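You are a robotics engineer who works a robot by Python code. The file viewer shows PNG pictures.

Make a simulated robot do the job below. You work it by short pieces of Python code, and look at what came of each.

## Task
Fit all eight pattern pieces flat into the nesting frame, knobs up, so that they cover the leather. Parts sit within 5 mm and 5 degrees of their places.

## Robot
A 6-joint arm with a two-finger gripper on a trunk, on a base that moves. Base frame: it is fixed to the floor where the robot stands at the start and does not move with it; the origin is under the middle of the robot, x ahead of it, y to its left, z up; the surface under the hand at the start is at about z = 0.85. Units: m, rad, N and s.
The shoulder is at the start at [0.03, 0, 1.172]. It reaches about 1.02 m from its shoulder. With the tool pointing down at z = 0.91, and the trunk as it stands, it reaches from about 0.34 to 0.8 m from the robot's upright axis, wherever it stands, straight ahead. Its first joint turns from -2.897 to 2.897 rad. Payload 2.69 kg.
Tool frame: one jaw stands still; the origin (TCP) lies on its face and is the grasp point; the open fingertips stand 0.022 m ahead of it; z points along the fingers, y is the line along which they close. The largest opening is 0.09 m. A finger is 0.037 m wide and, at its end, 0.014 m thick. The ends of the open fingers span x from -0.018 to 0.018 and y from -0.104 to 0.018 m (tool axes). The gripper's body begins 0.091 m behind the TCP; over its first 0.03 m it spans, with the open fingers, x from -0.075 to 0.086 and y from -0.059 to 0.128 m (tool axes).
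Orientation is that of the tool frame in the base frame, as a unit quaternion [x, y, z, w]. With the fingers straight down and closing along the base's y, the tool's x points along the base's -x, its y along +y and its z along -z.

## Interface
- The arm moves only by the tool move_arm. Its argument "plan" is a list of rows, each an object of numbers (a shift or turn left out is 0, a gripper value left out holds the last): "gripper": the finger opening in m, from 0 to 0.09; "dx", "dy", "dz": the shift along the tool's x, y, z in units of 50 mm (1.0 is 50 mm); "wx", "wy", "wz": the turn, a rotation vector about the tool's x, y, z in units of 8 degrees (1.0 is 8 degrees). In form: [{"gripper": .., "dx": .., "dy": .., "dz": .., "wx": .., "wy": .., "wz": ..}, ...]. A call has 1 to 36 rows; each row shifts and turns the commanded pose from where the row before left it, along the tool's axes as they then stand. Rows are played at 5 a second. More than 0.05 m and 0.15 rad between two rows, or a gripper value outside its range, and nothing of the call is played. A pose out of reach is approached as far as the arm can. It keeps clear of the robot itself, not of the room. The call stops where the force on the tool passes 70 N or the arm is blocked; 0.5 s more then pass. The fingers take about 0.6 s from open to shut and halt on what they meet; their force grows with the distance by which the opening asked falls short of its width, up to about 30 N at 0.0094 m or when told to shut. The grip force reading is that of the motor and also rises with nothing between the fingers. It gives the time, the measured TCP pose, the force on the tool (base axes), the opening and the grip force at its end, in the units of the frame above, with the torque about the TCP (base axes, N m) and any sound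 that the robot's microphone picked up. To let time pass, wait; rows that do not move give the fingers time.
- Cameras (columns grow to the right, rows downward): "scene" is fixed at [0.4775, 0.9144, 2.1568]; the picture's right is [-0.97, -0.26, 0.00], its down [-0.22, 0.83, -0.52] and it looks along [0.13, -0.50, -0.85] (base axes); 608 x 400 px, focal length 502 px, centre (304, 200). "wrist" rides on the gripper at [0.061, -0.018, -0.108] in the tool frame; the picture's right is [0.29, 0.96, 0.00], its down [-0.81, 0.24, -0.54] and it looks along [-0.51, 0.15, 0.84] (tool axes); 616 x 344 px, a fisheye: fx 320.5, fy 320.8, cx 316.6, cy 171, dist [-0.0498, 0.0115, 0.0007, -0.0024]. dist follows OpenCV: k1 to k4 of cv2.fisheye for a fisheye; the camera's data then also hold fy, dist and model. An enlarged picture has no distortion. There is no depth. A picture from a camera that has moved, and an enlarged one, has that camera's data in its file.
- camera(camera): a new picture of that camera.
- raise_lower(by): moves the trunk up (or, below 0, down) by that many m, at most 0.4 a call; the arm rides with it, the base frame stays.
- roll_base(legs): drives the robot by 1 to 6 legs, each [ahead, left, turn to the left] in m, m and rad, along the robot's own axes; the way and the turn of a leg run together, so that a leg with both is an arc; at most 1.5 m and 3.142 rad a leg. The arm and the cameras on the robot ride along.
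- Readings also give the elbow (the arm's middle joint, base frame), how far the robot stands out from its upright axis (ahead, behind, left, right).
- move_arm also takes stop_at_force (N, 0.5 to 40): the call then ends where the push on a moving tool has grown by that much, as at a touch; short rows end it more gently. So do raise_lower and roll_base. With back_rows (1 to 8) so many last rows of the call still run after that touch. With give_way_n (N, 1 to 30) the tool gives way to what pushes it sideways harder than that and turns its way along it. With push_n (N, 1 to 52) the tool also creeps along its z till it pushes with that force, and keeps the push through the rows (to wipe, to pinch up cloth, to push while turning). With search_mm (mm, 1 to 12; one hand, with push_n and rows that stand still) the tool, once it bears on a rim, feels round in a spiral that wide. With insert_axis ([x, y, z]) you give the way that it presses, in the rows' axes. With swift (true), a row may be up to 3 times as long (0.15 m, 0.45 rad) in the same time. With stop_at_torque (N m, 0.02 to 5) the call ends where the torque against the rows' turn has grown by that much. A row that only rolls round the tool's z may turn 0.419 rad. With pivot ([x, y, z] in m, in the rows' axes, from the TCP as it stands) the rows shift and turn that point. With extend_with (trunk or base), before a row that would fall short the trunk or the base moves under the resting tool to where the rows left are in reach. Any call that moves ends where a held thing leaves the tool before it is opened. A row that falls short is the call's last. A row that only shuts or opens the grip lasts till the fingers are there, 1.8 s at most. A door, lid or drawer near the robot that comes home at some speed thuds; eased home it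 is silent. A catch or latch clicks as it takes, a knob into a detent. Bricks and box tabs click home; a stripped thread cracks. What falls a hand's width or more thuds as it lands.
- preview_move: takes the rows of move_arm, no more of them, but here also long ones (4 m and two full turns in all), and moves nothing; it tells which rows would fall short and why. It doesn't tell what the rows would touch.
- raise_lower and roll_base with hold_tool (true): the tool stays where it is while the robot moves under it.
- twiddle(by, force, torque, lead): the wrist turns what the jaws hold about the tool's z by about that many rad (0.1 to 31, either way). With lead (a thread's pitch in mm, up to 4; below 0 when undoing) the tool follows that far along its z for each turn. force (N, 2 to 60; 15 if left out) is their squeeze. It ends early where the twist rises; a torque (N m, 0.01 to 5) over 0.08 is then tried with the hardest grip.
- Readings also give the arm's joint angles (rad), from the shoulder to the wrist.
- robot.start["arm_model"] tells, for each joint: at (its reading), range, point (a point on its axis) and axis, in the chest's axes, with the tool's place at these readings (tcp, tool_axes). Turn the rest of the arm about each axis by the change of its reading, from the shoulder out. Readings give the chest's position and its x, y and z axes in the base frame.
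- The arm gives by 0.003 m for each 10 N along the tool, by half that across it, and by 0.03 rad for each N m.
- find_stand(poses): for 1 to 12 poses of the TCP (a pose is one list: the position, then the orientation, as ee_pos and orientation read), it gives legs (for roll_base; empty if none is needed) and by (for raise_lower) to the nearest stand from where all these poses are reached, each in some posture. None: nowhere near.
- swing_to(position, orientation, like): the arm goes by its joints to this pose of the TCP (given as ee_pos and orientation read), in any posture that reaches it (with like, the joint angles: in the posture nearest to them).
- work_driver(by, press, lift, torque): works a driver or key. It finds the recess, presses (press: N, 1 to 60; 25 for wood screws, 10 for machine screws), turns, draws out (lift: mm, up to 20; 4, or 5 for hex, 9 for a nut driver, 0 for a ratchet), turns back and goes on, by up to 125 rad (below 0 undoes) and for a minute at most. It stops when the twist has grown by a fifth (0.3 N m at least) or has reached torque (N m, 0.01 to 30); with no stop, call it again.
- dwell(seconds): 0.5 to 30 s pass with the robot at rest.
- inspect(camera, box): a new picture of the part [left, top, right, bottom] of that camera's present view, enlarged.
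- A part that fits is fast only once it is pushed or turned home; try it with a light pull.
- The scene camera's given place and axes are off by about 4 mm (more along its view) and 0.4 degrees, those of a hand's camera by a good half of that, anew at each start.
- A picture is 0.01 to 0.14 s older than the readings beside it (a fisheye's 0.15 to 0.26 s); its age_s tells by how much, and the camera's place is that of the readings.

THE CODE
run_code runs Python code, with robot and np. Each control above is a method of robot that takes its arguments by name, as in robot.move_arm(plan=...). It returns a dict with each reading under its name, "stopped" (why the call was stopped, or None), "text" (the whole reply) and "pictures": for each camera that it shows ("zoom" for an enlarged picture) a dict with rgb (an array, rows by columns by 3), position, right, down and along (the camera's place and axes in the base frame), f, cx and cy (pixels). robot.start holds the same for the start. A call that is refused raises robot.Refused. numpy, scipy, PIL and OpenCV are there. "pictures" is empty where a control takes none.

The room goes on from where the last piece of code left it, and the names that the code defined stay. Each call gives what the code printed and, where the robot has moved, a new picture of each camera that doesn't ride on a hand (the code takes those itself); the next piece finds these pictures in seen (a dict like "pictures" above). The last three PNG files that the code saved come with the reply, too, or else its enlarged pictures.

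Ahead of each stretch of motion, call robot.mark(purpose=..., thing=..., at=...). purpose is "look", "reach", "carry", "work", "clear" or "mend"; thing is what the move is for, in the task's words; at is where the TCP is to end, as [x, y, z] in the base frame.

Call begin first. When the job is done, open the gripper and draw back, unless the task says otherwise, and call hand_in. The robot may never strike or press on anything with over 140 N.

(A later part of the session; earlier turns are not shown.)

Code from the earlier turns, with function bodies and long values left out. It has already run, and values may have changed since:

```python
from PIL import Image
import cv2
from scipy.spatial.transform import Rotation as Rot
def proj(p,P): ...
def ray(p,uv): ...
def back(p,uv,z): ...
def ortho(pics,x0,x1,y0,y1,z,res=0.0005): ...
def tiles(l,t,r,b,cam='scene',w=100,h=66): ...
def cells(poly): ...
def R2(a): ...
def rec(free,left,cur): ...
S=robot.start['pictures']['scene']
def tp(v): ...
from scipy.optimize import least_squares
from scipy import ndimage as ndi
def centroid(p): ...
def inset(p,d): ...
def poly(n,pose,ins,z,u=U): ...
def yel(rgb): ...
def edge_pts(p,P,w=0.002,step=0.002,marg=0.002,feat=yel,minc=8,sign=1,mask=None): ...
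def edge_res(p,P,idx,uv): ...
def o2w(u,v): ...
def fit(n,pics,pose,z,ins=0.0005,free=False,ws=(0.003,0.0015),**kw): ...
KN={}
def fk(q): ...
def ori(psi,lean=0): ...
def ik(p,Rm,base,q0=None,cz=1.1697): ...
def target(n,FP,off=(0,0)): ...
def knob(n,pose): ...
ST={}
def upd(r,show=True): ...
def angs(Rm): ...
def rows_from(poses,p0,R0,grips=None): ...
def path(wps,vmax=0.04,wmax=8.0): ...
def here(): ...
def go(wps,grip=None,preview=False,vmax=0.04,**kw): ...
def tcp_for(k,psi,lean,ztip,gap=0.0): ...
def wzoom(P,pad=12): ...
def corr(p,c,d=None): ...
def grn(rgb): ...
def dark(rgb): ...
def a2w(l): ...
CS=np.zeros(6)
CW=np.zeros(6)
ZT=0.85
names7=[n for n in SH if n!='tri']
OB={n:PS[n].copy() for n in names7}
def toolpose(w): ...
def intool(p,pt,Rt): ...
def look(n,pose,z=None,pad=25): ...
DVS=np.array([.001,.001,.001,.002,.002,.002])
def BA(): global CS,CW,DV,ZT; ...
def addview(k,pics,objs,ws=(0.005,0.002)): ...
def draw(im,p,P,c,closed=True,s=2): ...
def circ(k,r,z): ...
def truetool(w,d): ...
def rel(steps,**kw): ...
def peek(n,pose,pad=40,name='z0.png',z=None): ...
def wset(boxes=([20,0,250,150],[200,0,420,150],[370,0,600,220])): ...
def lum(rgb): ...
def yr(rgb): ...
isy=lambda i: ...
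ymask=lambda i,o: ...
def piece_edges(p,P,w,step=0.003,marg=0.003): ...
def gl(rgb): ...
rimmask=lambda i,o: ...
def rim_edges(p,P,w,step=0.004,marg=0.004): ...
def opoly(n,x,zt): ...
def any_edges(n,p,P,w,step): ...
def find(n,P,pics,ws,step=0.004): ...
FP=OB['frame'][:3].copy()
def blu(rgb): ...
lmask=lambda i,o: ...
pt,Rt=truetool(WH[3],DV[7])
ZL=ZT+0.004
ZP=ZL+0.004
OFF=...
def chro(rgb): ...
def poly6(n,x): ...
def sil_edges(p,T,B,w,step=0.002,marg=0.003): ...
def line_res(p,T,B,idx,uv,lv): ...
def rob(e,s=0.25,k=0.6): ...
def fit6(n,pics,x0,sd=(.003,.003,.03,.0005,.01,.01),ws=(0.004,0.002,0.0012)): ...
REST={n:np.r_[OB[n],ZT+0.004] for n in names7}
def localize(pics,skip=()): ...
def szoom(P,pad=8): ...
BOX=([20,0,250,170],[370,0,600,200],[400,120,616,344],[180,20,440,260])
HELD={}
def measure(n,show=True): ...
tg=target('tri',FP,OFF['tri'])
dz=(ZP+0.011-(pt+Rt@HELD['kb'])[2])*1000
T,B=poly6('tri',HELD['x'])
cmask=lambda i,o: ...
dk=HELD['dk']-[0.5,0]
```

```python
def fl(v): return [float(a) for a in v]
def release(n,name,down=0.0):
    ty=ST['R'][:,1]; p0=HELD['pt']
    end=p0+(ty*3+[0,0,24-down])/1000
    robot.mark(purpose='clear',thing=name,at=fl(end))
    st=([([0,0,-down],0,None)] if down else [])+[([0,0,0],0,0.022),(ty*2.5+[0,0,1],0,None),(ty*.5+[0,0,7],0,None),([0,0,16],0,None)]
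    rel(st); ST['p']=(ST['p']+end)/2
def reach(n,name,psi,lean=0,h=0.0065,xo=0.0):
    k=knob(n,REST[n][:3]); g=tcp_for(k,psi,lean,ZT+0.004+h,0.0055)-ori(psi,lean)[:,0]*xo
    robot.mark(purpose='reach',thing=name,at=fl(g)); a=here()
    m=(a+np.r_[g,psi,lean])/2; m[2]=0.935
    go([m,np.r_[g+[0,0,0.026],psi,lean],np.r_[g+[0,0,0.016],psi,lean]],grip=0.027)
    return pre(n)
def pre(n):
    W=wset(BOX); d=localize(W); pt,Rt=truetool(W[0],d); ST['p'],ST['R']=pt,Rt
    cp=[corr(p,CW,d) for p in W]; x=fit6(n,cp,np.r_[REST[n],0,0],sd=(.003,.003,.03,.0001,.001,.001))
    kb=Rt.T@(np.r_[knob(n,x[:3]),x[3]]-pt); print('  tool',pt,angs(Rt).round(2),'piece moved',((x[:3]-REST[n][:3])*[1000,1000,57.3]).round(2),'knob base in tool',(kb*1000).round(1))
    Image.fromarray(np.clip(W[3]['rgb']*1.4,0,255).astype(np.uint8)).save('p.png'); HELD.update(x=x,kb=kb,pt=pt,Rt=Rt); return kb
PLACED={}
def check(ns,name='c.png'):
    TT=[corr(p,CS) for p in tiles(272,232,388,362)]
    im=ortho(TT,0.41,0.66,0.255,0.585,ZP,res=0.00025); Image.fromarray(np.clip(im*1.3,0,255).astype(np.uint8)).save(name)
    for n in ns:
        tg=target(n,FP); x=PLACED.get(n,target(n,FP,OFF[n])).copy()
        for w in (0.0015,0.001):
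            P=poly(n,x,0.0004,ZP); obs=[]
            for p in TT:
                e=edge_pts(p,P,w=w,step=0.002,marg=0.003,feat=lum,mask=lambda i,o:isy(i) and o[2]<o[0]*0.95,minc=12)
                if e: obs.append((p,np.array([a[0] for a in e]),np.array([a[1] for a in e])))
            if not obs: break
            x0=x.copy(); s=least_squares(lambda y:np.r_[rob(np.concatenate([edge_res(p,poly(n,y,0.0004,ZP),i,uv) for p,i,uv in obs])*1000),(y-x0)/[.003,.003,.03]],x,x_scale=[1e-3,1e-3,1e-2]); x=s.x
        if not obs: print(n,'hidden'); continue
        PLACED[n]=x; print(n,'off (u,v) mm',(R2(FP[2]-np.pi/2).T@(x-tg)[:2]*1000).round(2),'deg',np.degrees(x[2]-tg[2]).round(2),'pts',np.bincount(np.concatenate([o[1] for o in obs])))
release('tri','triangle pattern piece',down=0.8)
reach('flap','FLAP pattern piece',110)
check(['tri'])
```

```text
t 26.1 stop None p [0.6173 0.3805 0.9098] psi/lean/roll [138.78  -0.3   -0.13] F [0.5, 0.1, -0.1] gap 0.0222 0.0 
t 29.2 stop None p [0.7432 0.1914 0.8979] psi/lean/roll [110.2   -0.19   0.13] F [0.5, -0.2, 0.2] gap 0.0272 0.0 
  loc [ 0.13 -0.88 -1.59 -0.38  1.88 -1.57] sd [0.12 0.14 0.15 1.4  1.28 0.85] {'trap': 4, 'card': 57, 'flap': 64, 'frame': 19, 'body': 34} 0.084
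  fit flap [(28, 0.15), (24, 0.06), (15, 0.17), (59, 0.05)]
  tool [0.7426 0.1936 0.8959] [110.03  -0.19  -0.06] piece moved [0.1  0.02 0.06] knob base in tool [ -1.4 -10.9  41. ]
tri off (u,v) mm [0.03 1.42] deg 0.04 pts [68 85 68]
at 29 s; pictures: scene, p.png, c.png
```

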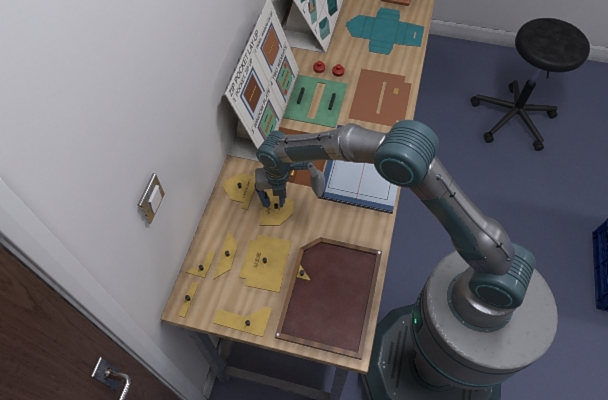

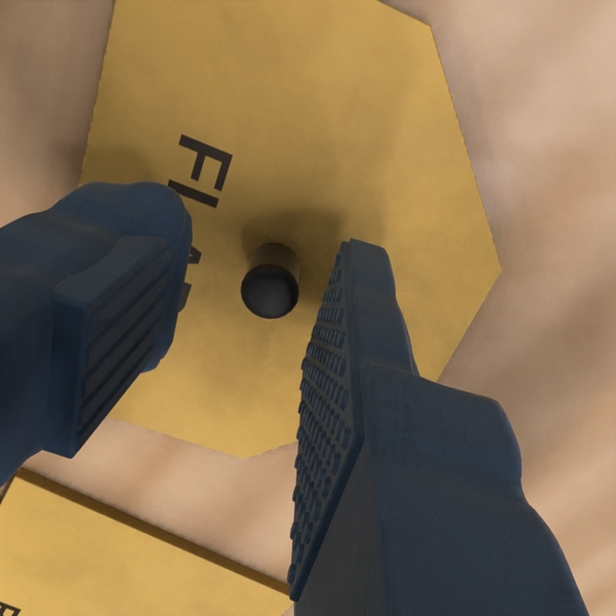

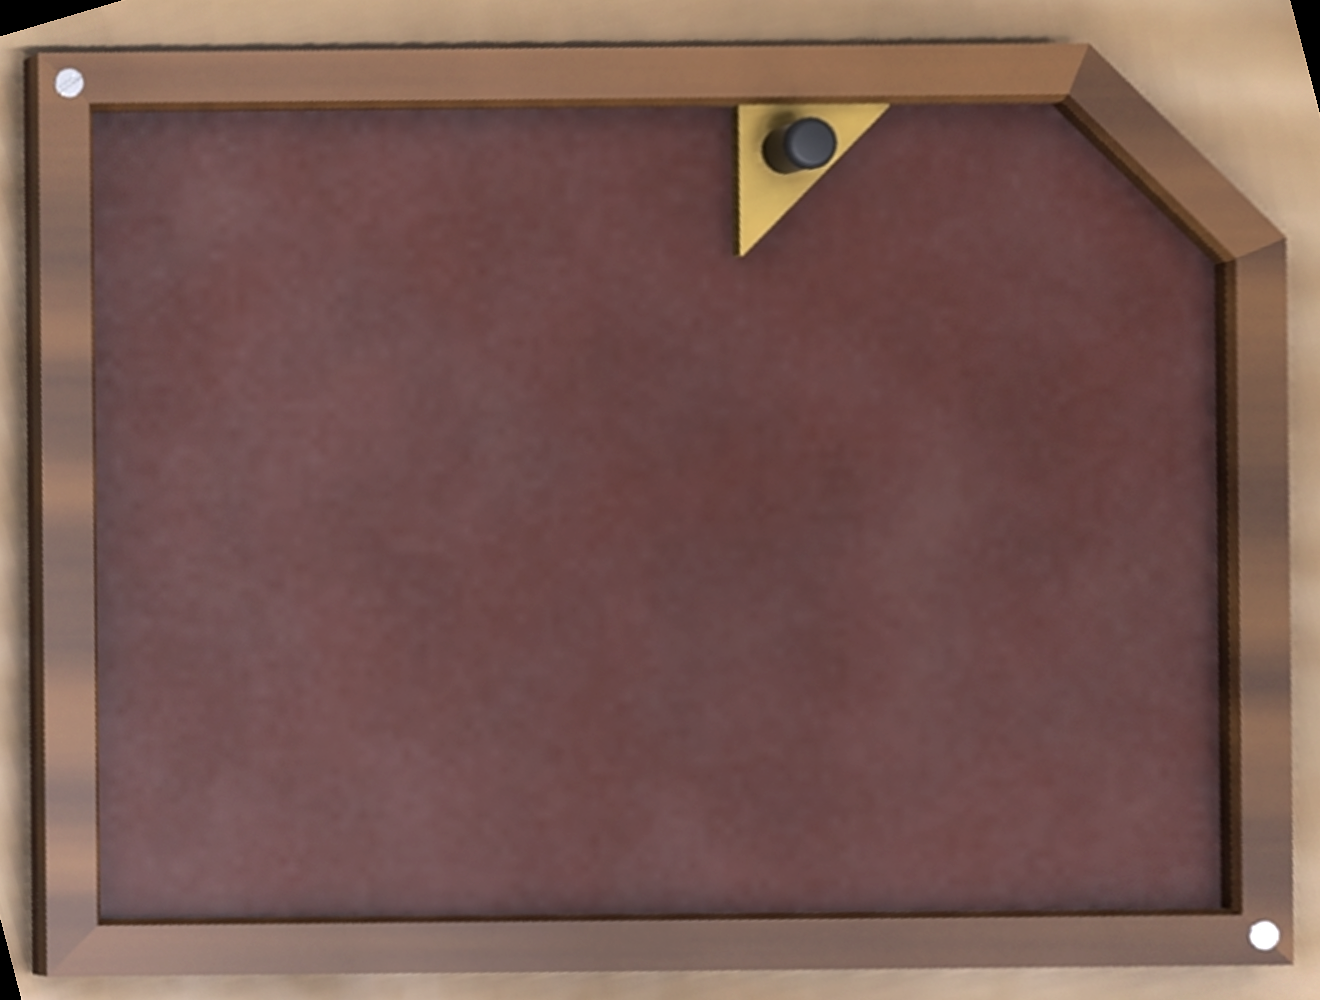

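```python
def grasp(n,want=(-0.0015,-0.0075,0.028)):
    d=HELD['Rt']@(HELD['kb']-np.array(want))*1000; ty=HELD['Rt'][:,1]; dy=ty*(d@ty); dr=d-dy
    early=dy+ty*2.5 if d@ty>-2.5 else 0*ty
    r=rel([(dr*[1,1,.35]+early,0,None),(dr*[0,0,.35],0,None),(dr*[0,0,.3]+(dy-early)*.3,0,None),((dy-early)*.7,0,0.020)],stop_at_force=6)
    if r['stopped']: raise RuntimeError('touch')
    r=rel([([0,0,0],0,0.0)])
    if not 0.005<r['finger_gap']<0.013: raise RuntimeError('grip')
    ST['p']=HELD['pt']+d/1000; ST['R']=HELD['Rt']
    HELD.update(kb=np.array([want[0],-0.0067,want[2]]),dth=HELD['x'][2]-np.radians(angs(HELD['Rt'])[0]))
def carry(n,name,sign,pre_off,lean=0,hover=0.011,preview=False):
    tg=target(n,FP,pre_off); a=here(); dth=np.degrees(tg[2]-HELD['dth'])-a[3]; dth=dth%360 if sign>0 else dth%360-360; psi=a[3]+dth
    g=np.r_[knob(n,tg),ZP]-ori(psi,lean)@HELD['kb']; print('carry to',g,psi)
    robot.mark(purpose='carry',thing=name,at=fl(g))
    m=(a+np.r_[g,psi,lean])/2; m[2]=0.945
    go([a+[-0.002,0,0.036,0,0],m,np.r_[g+[0,0,0.036],psi,lean],np.r_[g+[0,0,hover],psi,lean]],preview=preview)
grasp('flap')
carry('flap','FLAP pattern piece',-1,(-0.8,-3))
measure('flap')
```

```text
t 30.6 stop None p [0.745  0.1951 0.885 ] psi/lean/roll [110.2  -0.    0. ] F [0.0, -1.2, -1.0] gap 0.0206 0.0 
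t 31.2 stop None p [0.7448 0.1951 0.8846] psi/lean/roll [110.2    0.09  -0.07] F [-0.1, 0.3, 0.8] gap 0.0002 20.8 
Traceback (most recent call last):
  File "code31", line 17, in <module>
    grasp('flap')
    ~~~~~^^^^^^^^
  File "code31", line 8, in grasp
    if not 0.005<r['finger_gap']<0.013: raise RuntimeError('grip')
                                        ^^^^^^^^^^^^^^^^^^^^^^^^^^
RuntimeError: grip
at 31 s; pictures: scene
```

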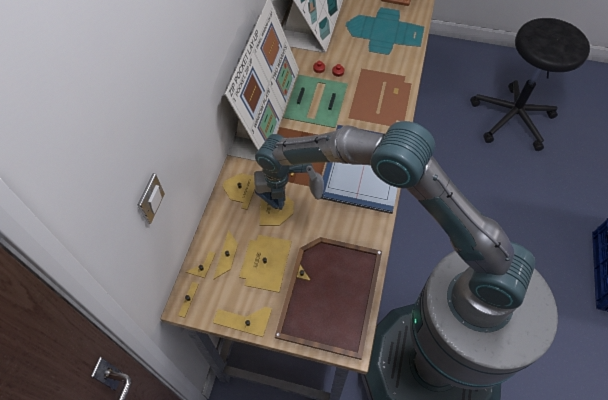

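```python
print(ST['r']['text'])
kb=pre('flap')
z=robot.inspect(camera='wrist',box=[230,70,370,200])['pictures']['zoom']
Image.fromarray(np.clip(z['rgb']*1.8,0,255).astype(np.uint8)).resize((1232,1232),Image.LANCZOS).save('z0.png')
Image.fromarray(robot.inspect(camera='scene',box=[245,185,305,230])['pictures']['zoom']['rgb']).resize((1216,800),Image.LANCZOS).save('z1.png')
```

```text
t: 31.2
ee_pos: [0.7448, 0.1951, 0.8846]
orientation: [0.82, -0.572, -0.001, 0.0]
ft_force: [-0.1, 0.3, 0.8]
mean force: [0.5, 0.18, -0.09]
wrist_torque: [0.01, -0.03, -0.02]
finger_gap: 0.0002
gripper_force: 20.8
joint angles: [0.243, 0.731, 0.0, 1.506, 0.002, 0.901, -2.173]
elbow: [0.432, 0.275, 1.3301]
joints allow a turn about the tool's z of: [5.061, -0.698]
trunk travel left (down, up): [-0.12, 0.42]
robot x, y, heading: [0.1141, 0.3479, -0.007]
stands out: [0.699, 0.27, 0.27, 0.27]
chest position: [0.1148, 0.3472, 1.0507]
chest axes: [[1.0, -0.0054, -0.0035], [0.0054, 1.0, 0.0008], [0.0035, -0.0008, 1.0]]
  loc [ 0.74  1.76 -1.15 -0.47  1.48 -2.74] sd [0.11 0.14 0.15 1.48 1.38 0.98] {'card': 48, 'flap': 69, 'frame': 19, 'body': 33} 0.058
  fit flap [(33, 0.08), (27, 0.04), (15, 0.14), (56, 0.04)]
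  tool [0.7451 0.196  0.8845] [110.08  -0.01  -0.11] piece moved [ 0.11 -0.04  0.03] knob base in tool [ 0.2 -7.8 29.7]
at 31 s; pictures: p.png, z0.png, z1.png
```

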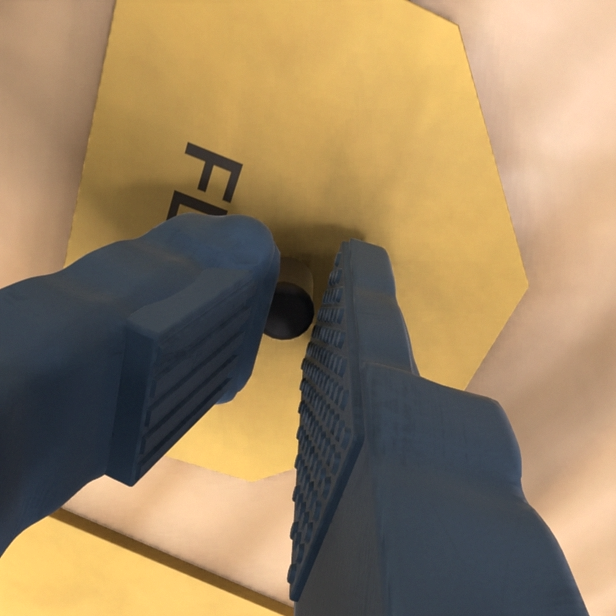

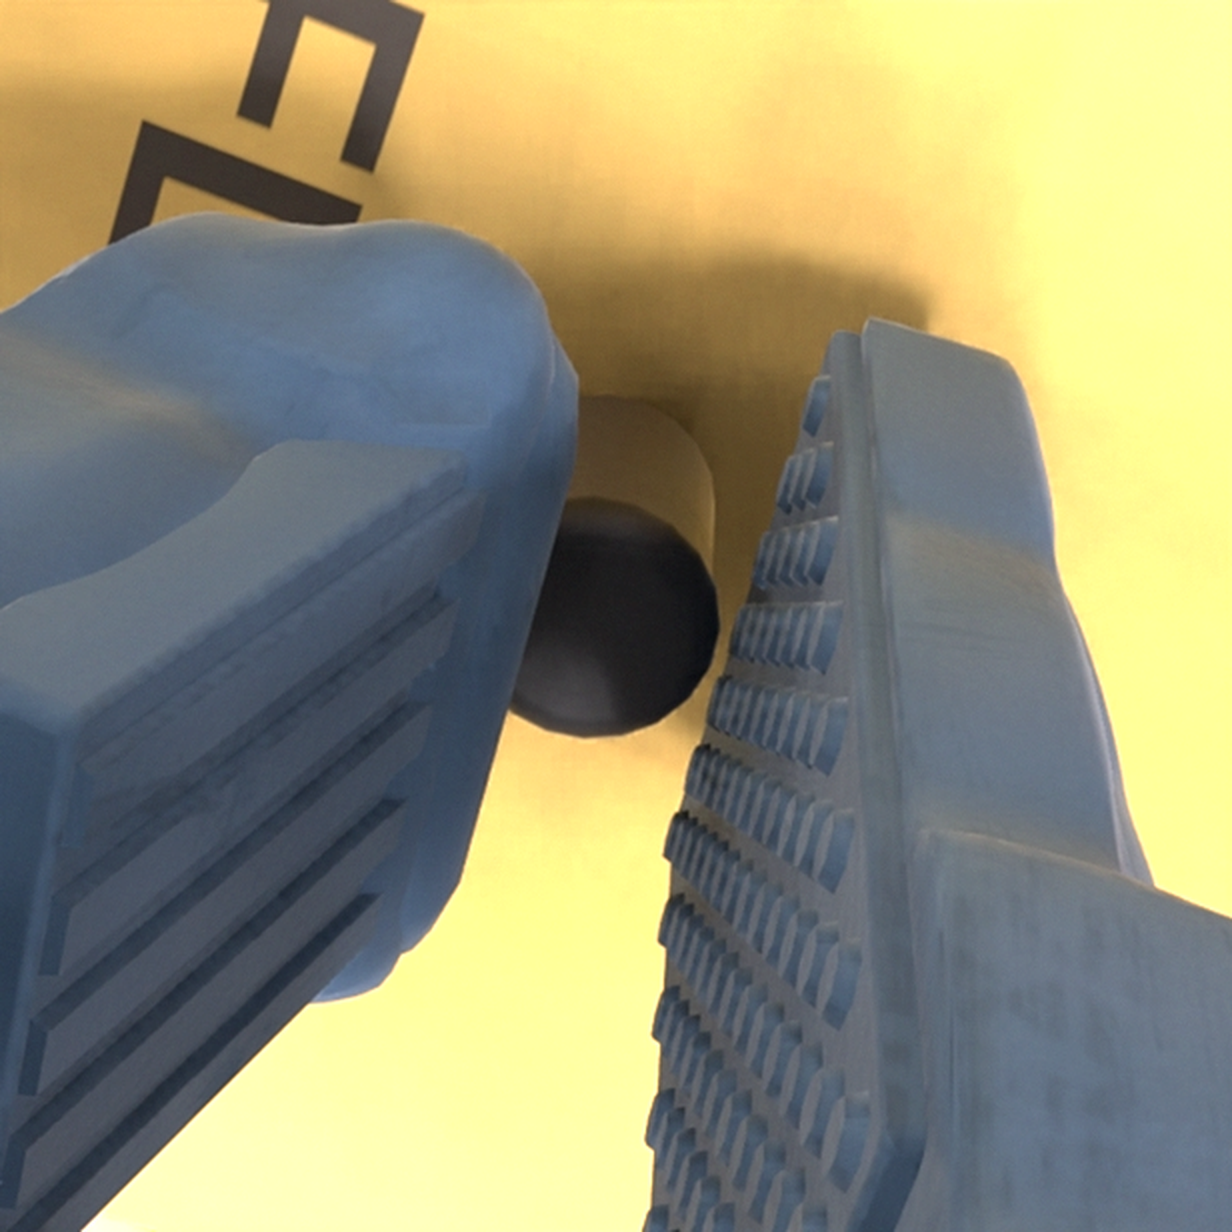

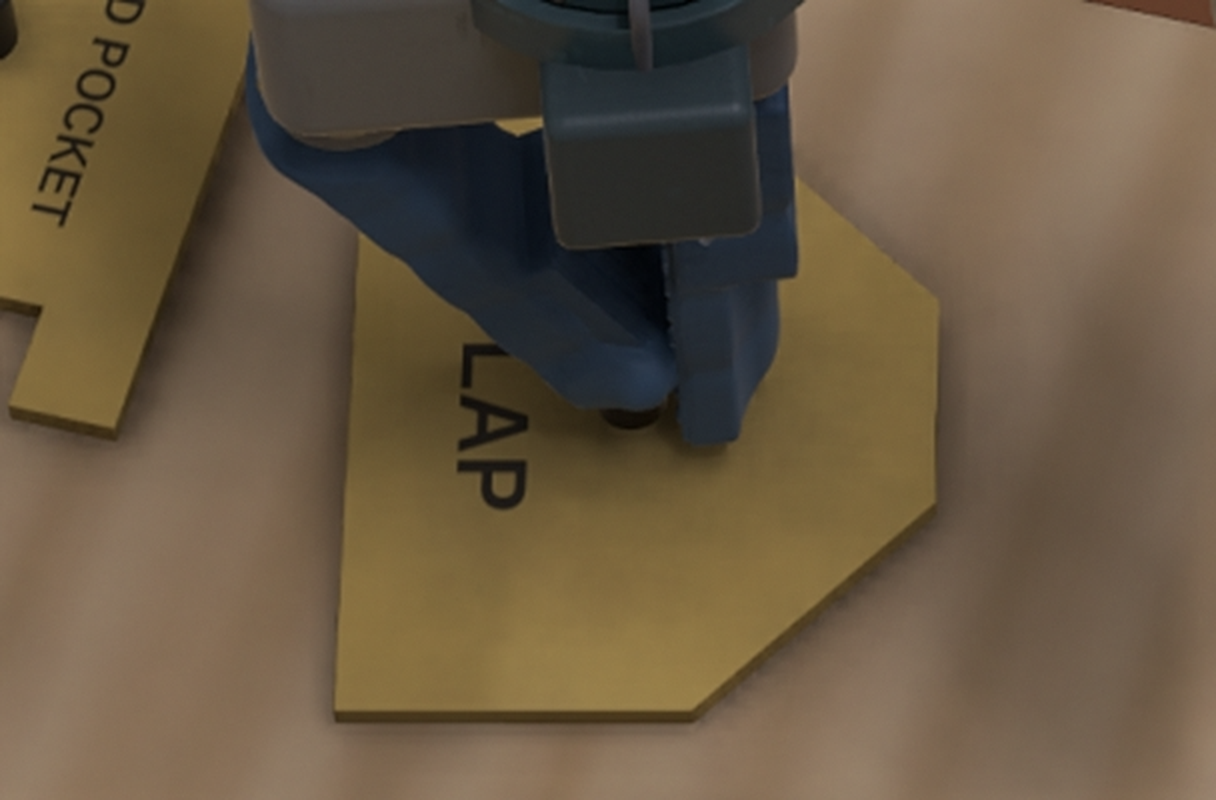

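```python
ty=HELD['Rt'][:,1]
robot.mark(purpose='mend',thing='FLAP pattern piece',at=fl(HELD['pt']+[0,0,-0.0058]))
rel([([0,0,1.0]+ty*1.0,0,0.024)])
r=rel([([0,0,-3.8],0,None),([0,0,-3]-ty*1.2,0,None)],stop_at_force=6)
kb=pre('flap')
```

```text
t 32.0 stop None p [0.7455 0.1945 0.8861] psi/lean/roll [110.2    0.09  -0.07] F [0.5, 0.2, -0.5] gap 0.0241 0.0 
t 32.8 stop None p [0.7444 0.194  0.8805] psi/lean/roll [110.2    0.19  -0.13] F [0.2, 0.0, 0.4] gap 0.0241 0.0 
  loc [-0.28  0.97  0.27 -0.41 -1.99 -1.18] sd [0.1  0.13 0.15 1.48 0.75 0.9 ] {'card': 46, 'flap': 65, 'frame': 32, 'body': 30} 0.058
  fit flap [(27, 0.05), (26, 0.03), (18, 0.03), (57, 0.02)]
  tool [0.7433 0.1957 0.8815] [110.13  -0.02   0.04] piece moved [ 0.12 -0.1  -0.06] knob base in tool [ 0.6 -9.5 26.8]
at 33 s; pictures: scene, p.png
```

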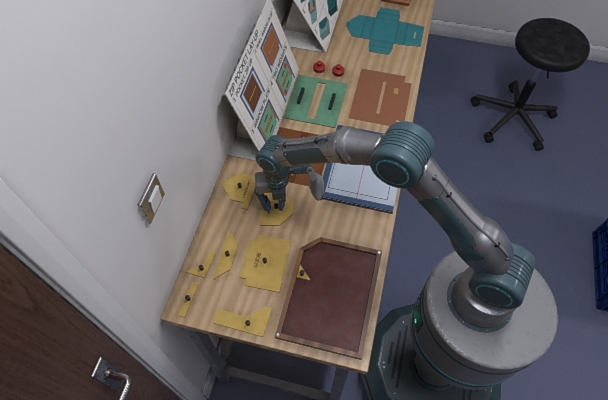

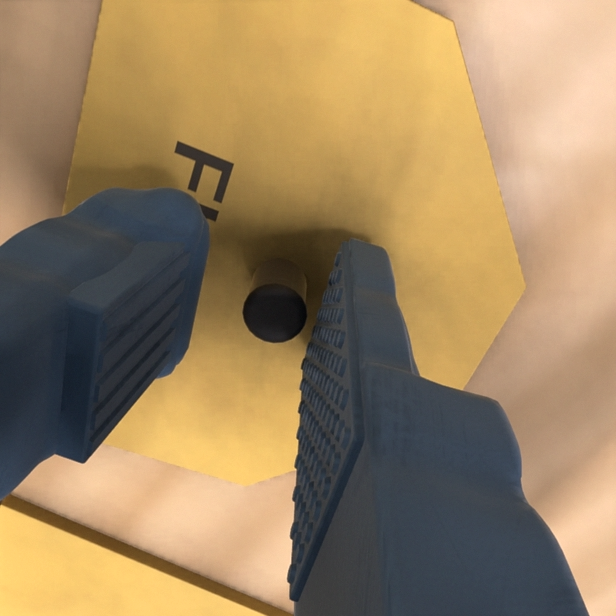

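```python
r=rel([([0,0,-2.6]-ty*1.6,0,None),([0,0,-1.0],0,None),([0,0,0],0,0.02)],stop_at_force=4)
r=rel([([0,0,0],0,0.0)]); print(r['mean force'])
kb=pre('flap')
Image.fromarray(robot.inspect(camera='scene',box=[255,192,295,218])['pictures']['zoom']['rgb']).resize((1216,800),Image.LANCZOS).save('z1.png')
```

```text
t 33.9 stop None p [0.748  0.1954 0.8765] psi/lean/roll [110.2    0.22  -0.29] F [0.2, 0.1, 0.6] gap 0.0199 0.1 
t 34.5 stop None p [0.748  0.1955 0.8765] psi/lean/roll [110.2    0.22  -0.29] F [-0.2, 0.4, 0.7] gap 0.0114 30.4 
[0.23, 0.03, 0.78]
  loc [-0.15  0.64 -0.51 -0.96  0.2  -0.84] sd [0.13 0.17 0.15 1.67 0.76 1.39] {'card': 44, 'flap': 67, 'frame': 12, 'body': 29} 0.088
  fit flap [(30, 0.09), (25, 0.11), (6, 0.03), (42, 0.13)]
  tool [0.747  0.1961 0.8774] [110.12   0.13  -0.25] piece moved [ 1.4  -0.8   0.42] knob base in tool [ 0.9 -7.  22.6]
at 35 s; pictures: scene, p.png, z1.png
```

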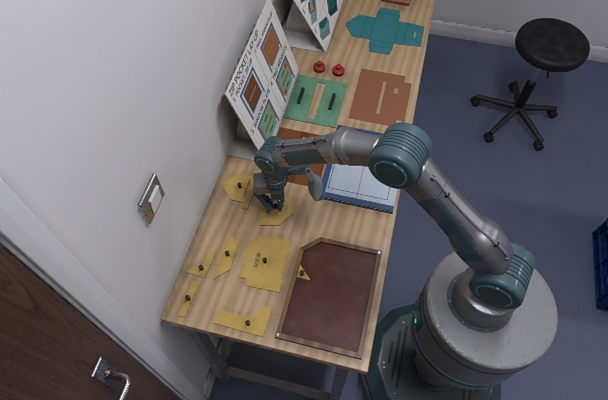

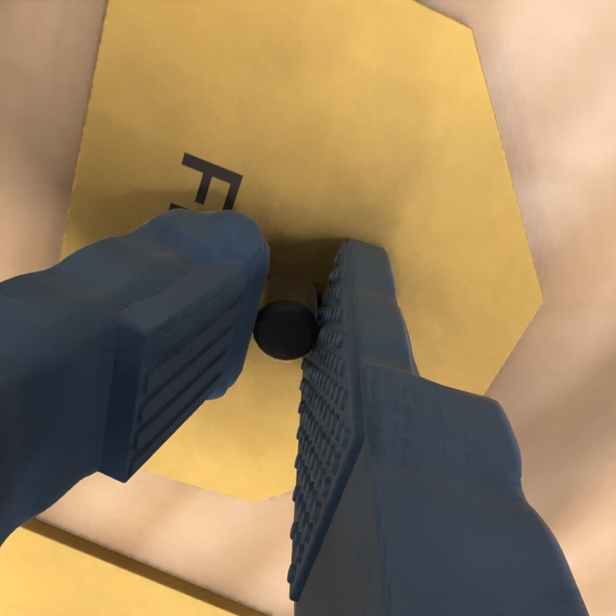

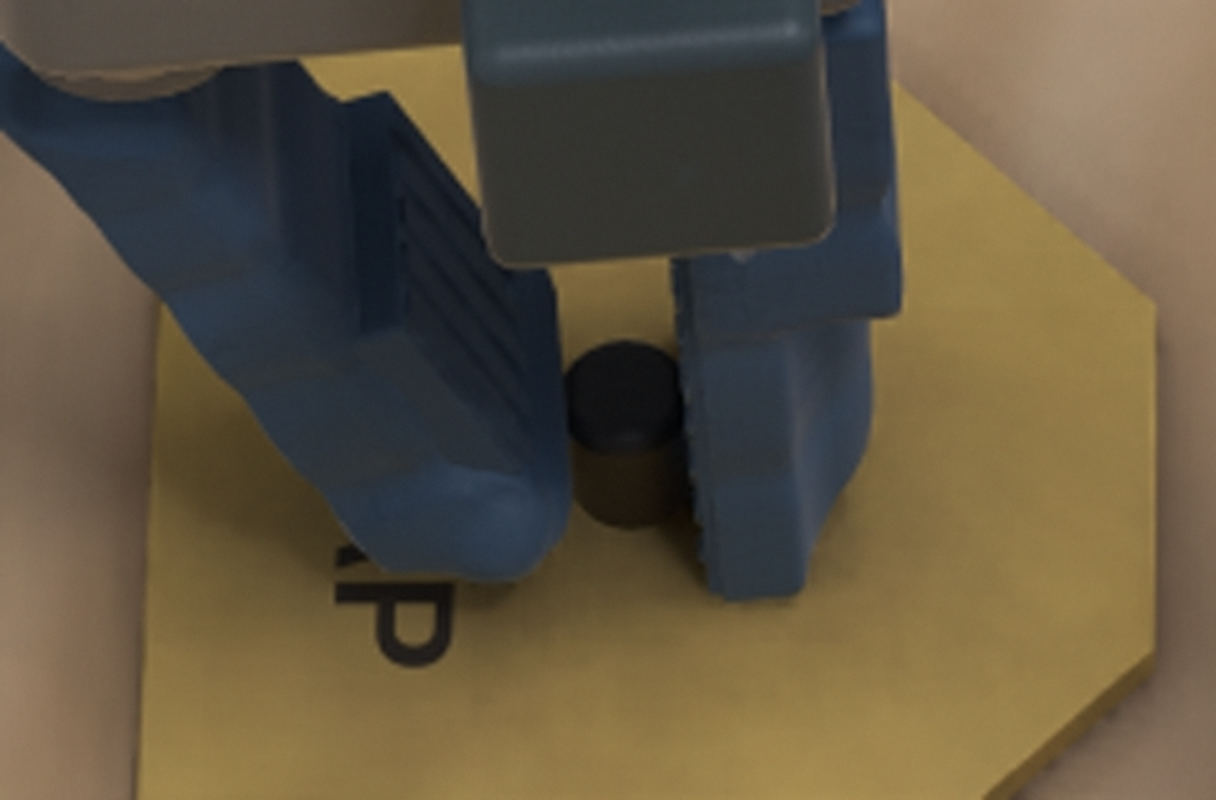

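```python
HELD['dth']=HELD['x'][2]-np.radians(angs(HELD['Rt'])[0])
del REST['flap']
carry('flap','FLAP pattern piece',-1,(-0.8,-3))
measure('flap')
```

```text
carry to [0.5853 0.341  0.8814] -84.35202830945953
t 41.1 stop None p [0.5856 0.3426 0.8894] psi/lean/roll [-84.41   0.08  -0.08] F [0.4, 0.1, -1.6] gap 0.0114 29.8 
  loc [ 1.81  0.98 -0.94 -0.22 -1.37 -0.6 ] sd [0.12 0.17 0.09 0.69 0.46 0.69] {'frame': 79, 'hook': 25, 'trap': 74, 'body': 144, 'card': 38} 0.075
  fit flap [(31, 0.05), (29, 0.14), (76, 0.26)]
  tool [0.5862 0.3436 0.8885] [-84.53   0.1   -0.17] 
  need knob shift [ 2.52 -3.74] yaw 0.09 height over seat 7.14 tilt [-0.31 -0.29]
at 41 s; pictures: scene, m.png
```

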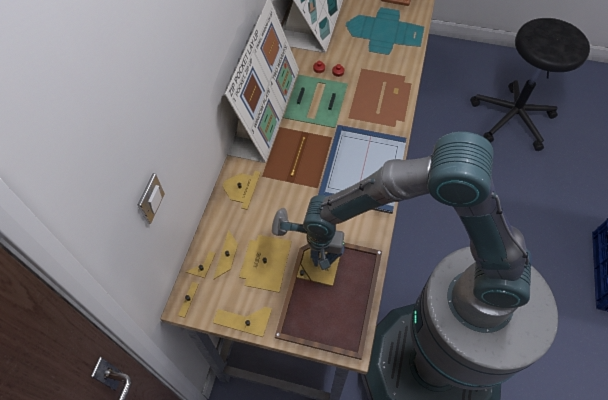

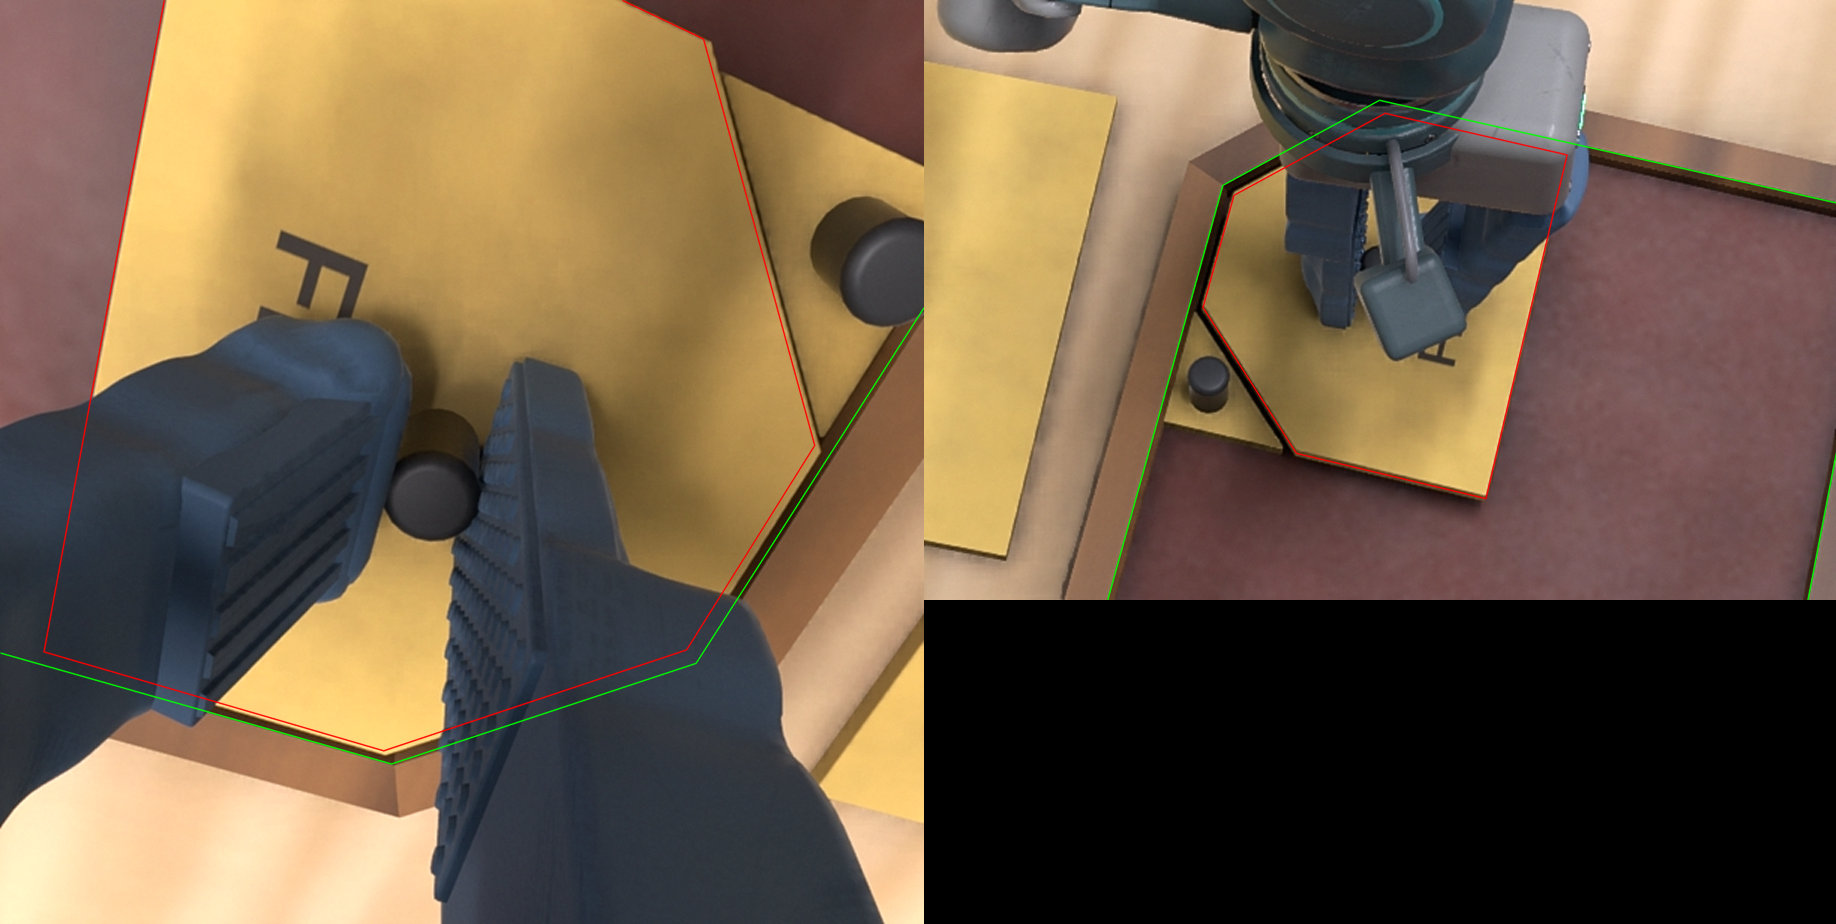

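```python
def lin(rgb): return rgb[...,1].astype(np.float32)*0.5+rgb[...,0]*0.5
lmask2=lambda i,o:chro(i)>12 and i[1]>0.72*i[0] and i[1]>1.35*i[2] and not(o[2]>o[0]*0.95 and o[2]>30) and o[1]<0.8*i[1]
def sil_edges(p,T,B,w,step=0.002,marg=0.003):
    e=np.roll(T,-1,0)-T; nn=np.c_[e[:,1],-e[:,0]]; vis=((p['position']-T)[:,:2]*nn).sum(1)>0
    a=[(o[0],o[1],0) for o in edge_pts(p,T,w=w,step=step,marg=marg,feat=lin,mask=lmask2,minc=18)]
    if T[:,2].mean()<ZT+0.006: a+=[(o[0],o[1],0) for o in edge_pts(p,T,w=w,step=step,marg=marg,feat=chro,mask=cmask,minc=15) if not vis[o[0]]]
    return a
fit6.__defaults__=((.003,.003,.03,.001,.03,.03),(0.003,0.0015,0.001))
measure('flap'); print(HELD['kb2']*1000)
```

```text
loc [ 1.81  0.99 -0.94 -0.31 -1.37 -0.64] sd [0.12 0.16 0.09 0.67 0.46 0.68] {'frame': 79, 'hook': 29, 'trap': 73, 'body': 143, 'card': 38} 0.074
  fit flap [(31, 0.1), (26, 0.05), (22, 0.04), (55, 0.09), (81, 0.24)]
  tool [0.5862 0.3436 0.8885] [-84.54   0.1   -0.17] 
  need knob shift [ 2.25 -3.59] yaw 0.19 height over seat 8.34 tilt [ 0.22 -1.37]
[ 0.3208 -6.4958 21.3592]
at 41 s; pictures: m.png
```

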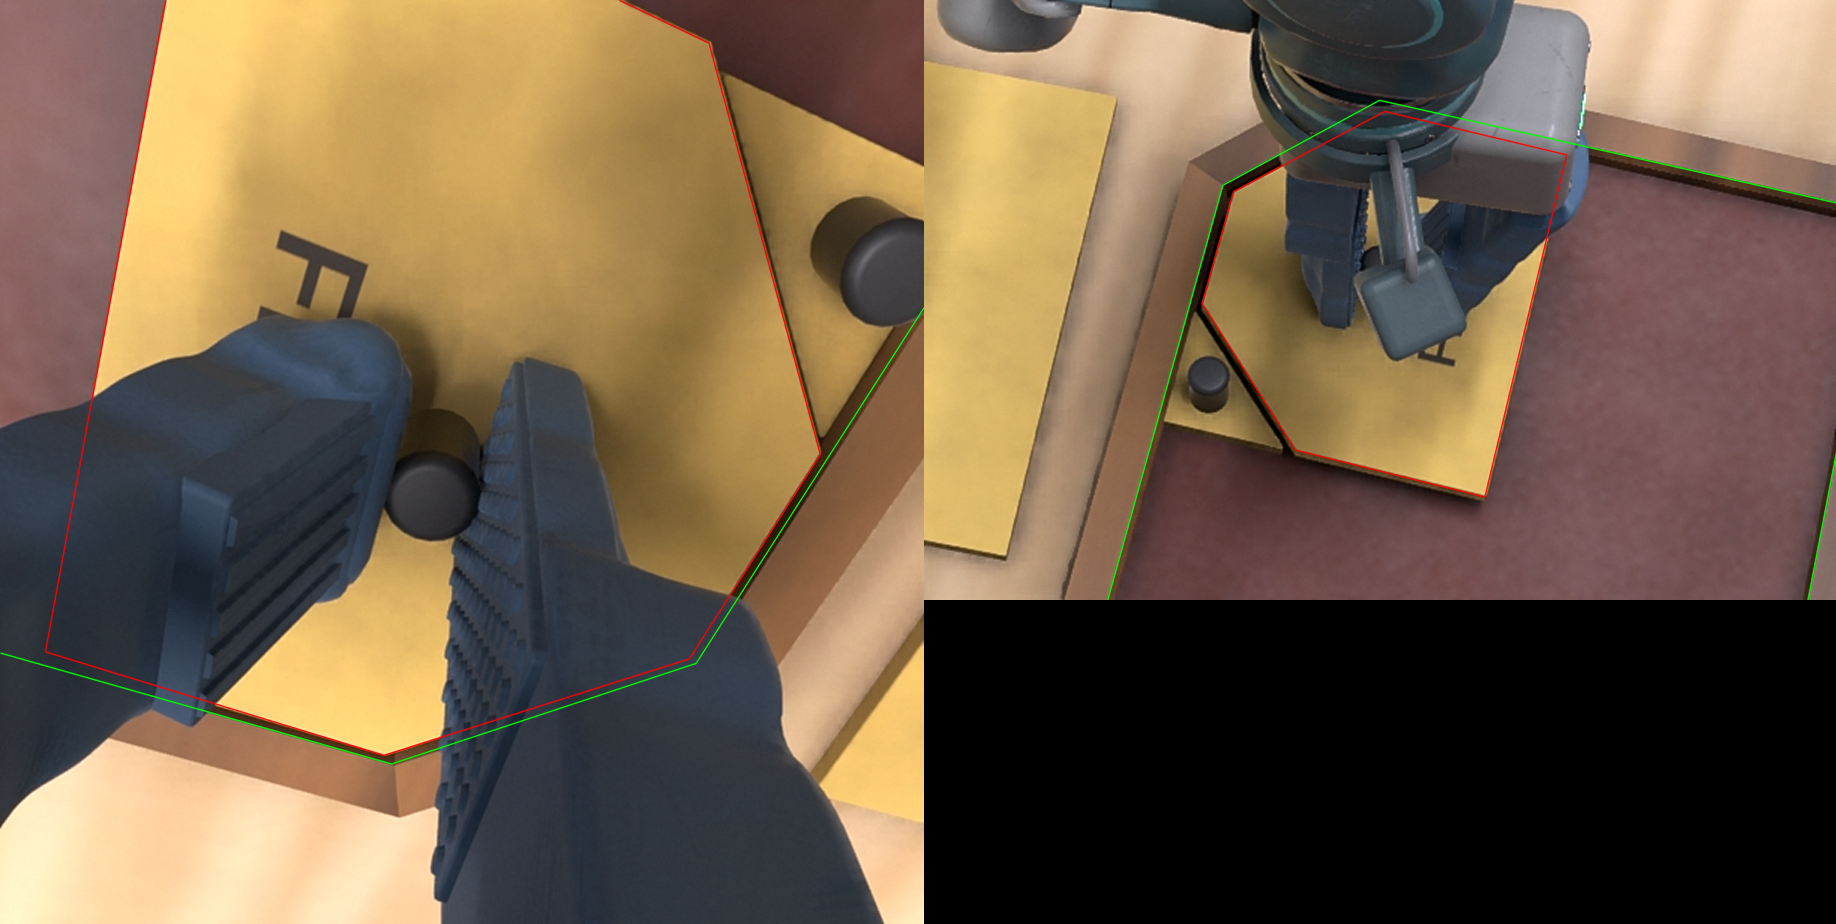

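```python
rel([([-0.3,-2.2,-1.8],0.19,None),([0,-0.2,-3.2],0,None),([0.3,-0.2,-2.0],0,None),([1.6,-1.0,-0.3],0,None),([1.2,-0.6,-1.0],0,None),([0,0,0],0,None)],stop_at_force=7)
measure('flap')
```

```text
t 42.8 stop stopped in row 6: the force on the tool changed by as much as was asked; the commanded pose now lies on the row's line, as far along as the tool got p [0.5867 0.3393 0.8819] psi/lean/roll [-84.57   0.22   0.42] F [-0.3, 2.3, 1.9] gap 0.0113 29.4 
  loc [ 0.79  0.63 -1.34  0.22 -5.55 -0.3 ] sd [0.12 0.17 0.1  0.66 0.45 0.68] {'frame': 75, 'trap': 67, 'body': 127, 'hook': 21, 'card': 40} 0.057
  fit flap [(32, 0.11), (26, 0.14), (21, 0.07), (54, 0.11), (81, 0.15)]
  tool [0.5874 0.3402 0.8817] [-84.6    0.17  -0.01] 
  need knob shift [ 1.28 -0.27] yaw 0.15 height over seat 1.46 tilt [-0.13 -1.61]
at 43 s; pictures: scene, m.png
```

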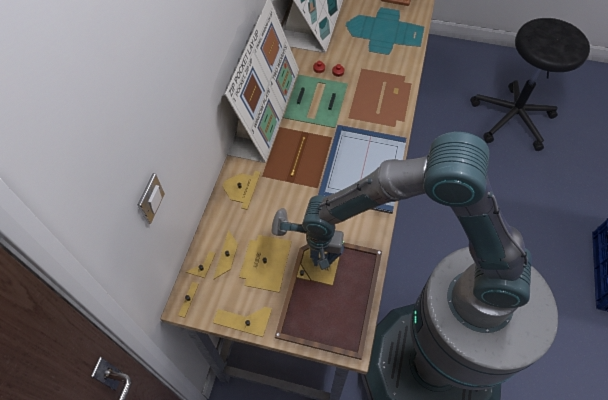

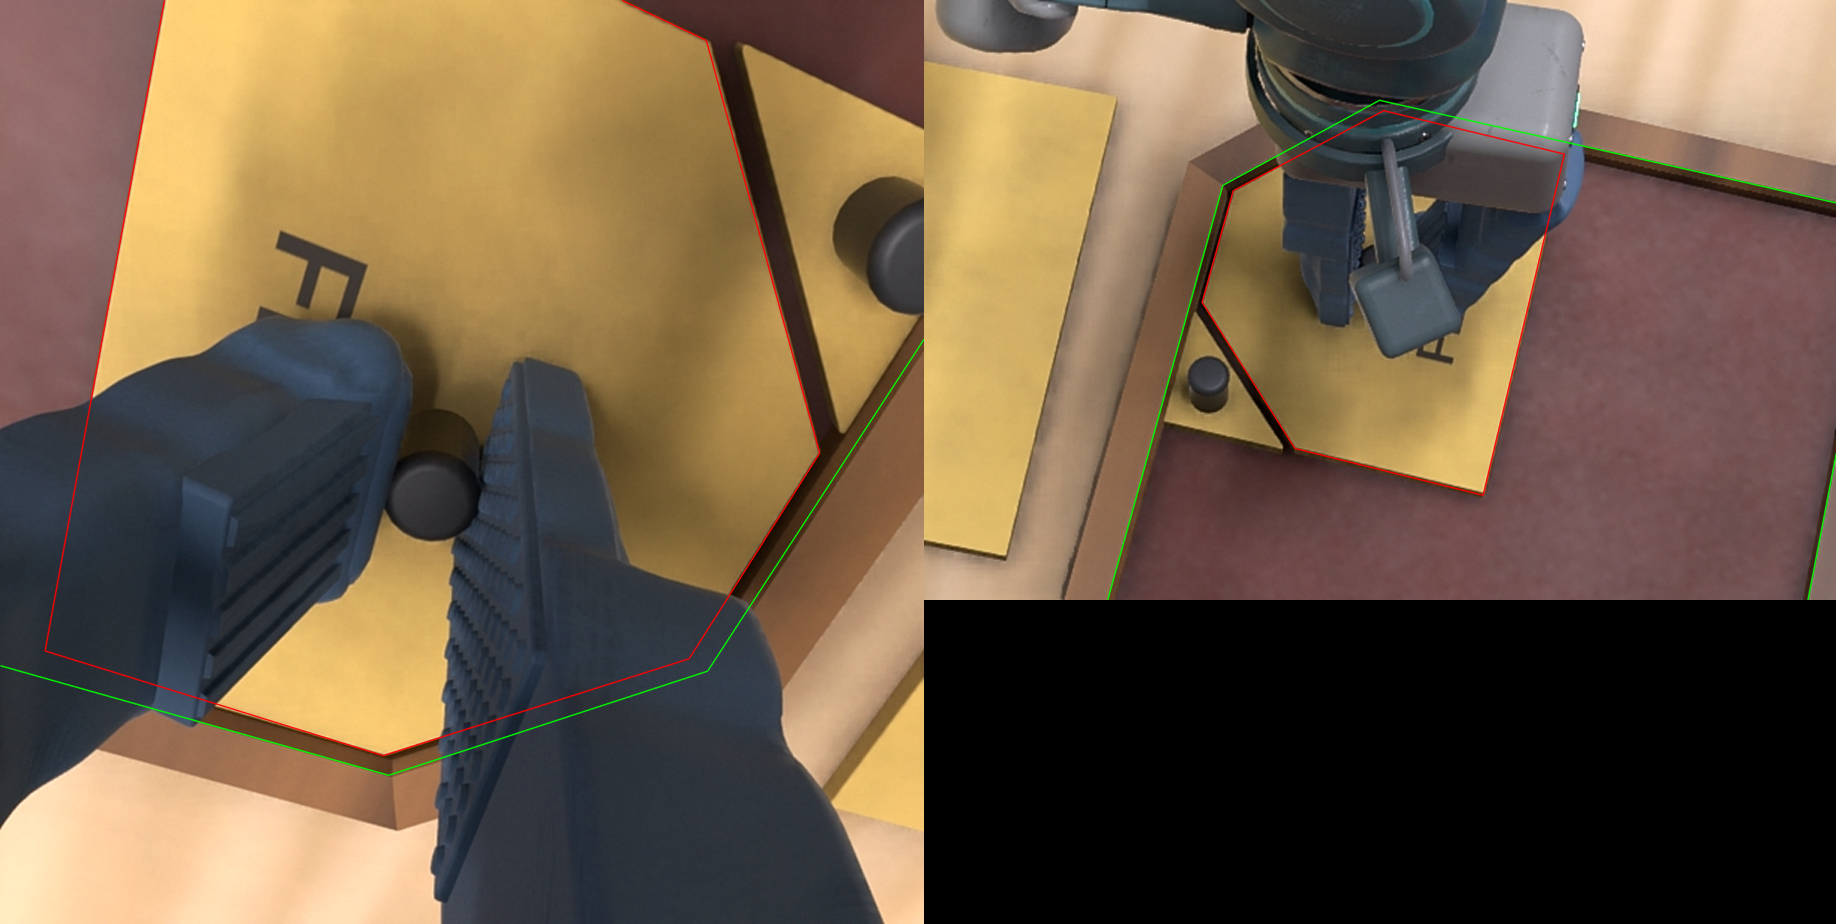

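```python
rel([([2.2,0.3,0],0.1,None)])
measure('flap',show=False)
```

```text
t 43.4 stop None p [0.5878 0.3397 0.8833] psi/lean/roll [-84.57   0.07   0.25] F [-2.0, 0.7, -0.3] gap 0.0119 30.2 
  loc [ 0.65  1.21 -1.47 -0.97 -2.1  -1.05] sd [0.12 0.16 0.09 0.66 0.45 0.7 ] {'frame': 74, 'trap': 66, 'body': 129, 'hook': 22, 'card': 41} 0.062
  fit flap [(31, 0.07), (26, 0.05), (22, 0.06), (55, 0.05), (80, 0.13)]
  tool [0.5884 0.3402 0.8821] [-84.65   0.16   0.11] 
  need knob shift [-0.04 -0.23] yaw 0.28 height over seat 2.06 tilt [ 0.01 -0.61]
at 43 s; pictures: scene, 168_zoom.png, 169_zoom.png, 170_zoom.png
```

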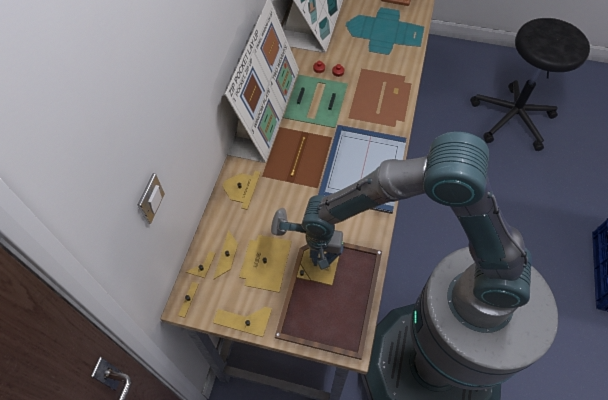

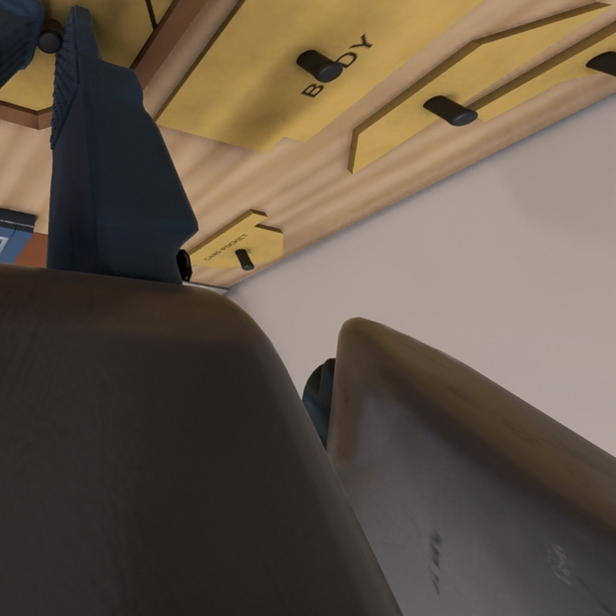

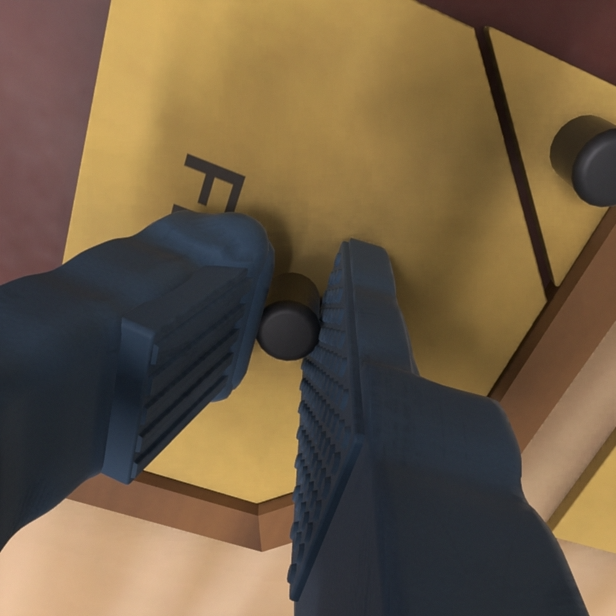

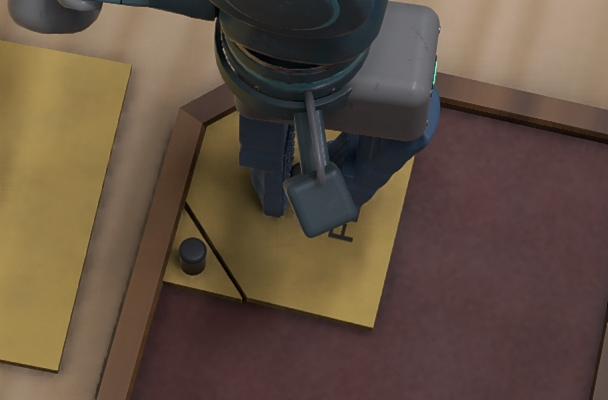

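```python
release('flap','FLAP pattern piece',down=1.6)
reach('body','BODY pattern piece',-85,h=0.002)
check(['tri','flap'])
```

```text
t 45.1 stop None p [0.5924 0.3388 0.9057] psi/lean/roll [-84.57   0.06   0.41] F [-0.1, 0.4, -0.4] gap 0.0217 0.0 
t 47.0 stop None p [0.7446 0.3788 0.8929] psi/lean/roll [-84.89   0.09  -0.24] F [-0.6, 0.5, -0.5] gap 0.0276 0.2 
  loc [ 1.97  0.58  0.9  -1.83  2.28  7.88] sd [0.11 0.17 0.12 1.4  0.88 0.96] {'frame': 15, 'L': 4, 'body': 89, 'strip': 10, 'hook': 62, 'trap': 91} 0.074
  fit body [(54, 0.1), (55, 0.05), (10, 0.06), (74, 0.04)]
  tool [0.7449 0.38   0.8925] [-84.69   0.09   0.03] piece moved [-0.09  0.23 -0.12] knob base in tool [ -1.4 -11.8  37.8]
tri off (u,v) mm [0.07 1.38] deg 0.03 pts [68 80 68]
flap off (u,v) mm [1.25 0.6 ] deg -0.12 pts [ 34 102 108 168  52  52]
at 47 s; pictures: scene, p.png, c.png
```

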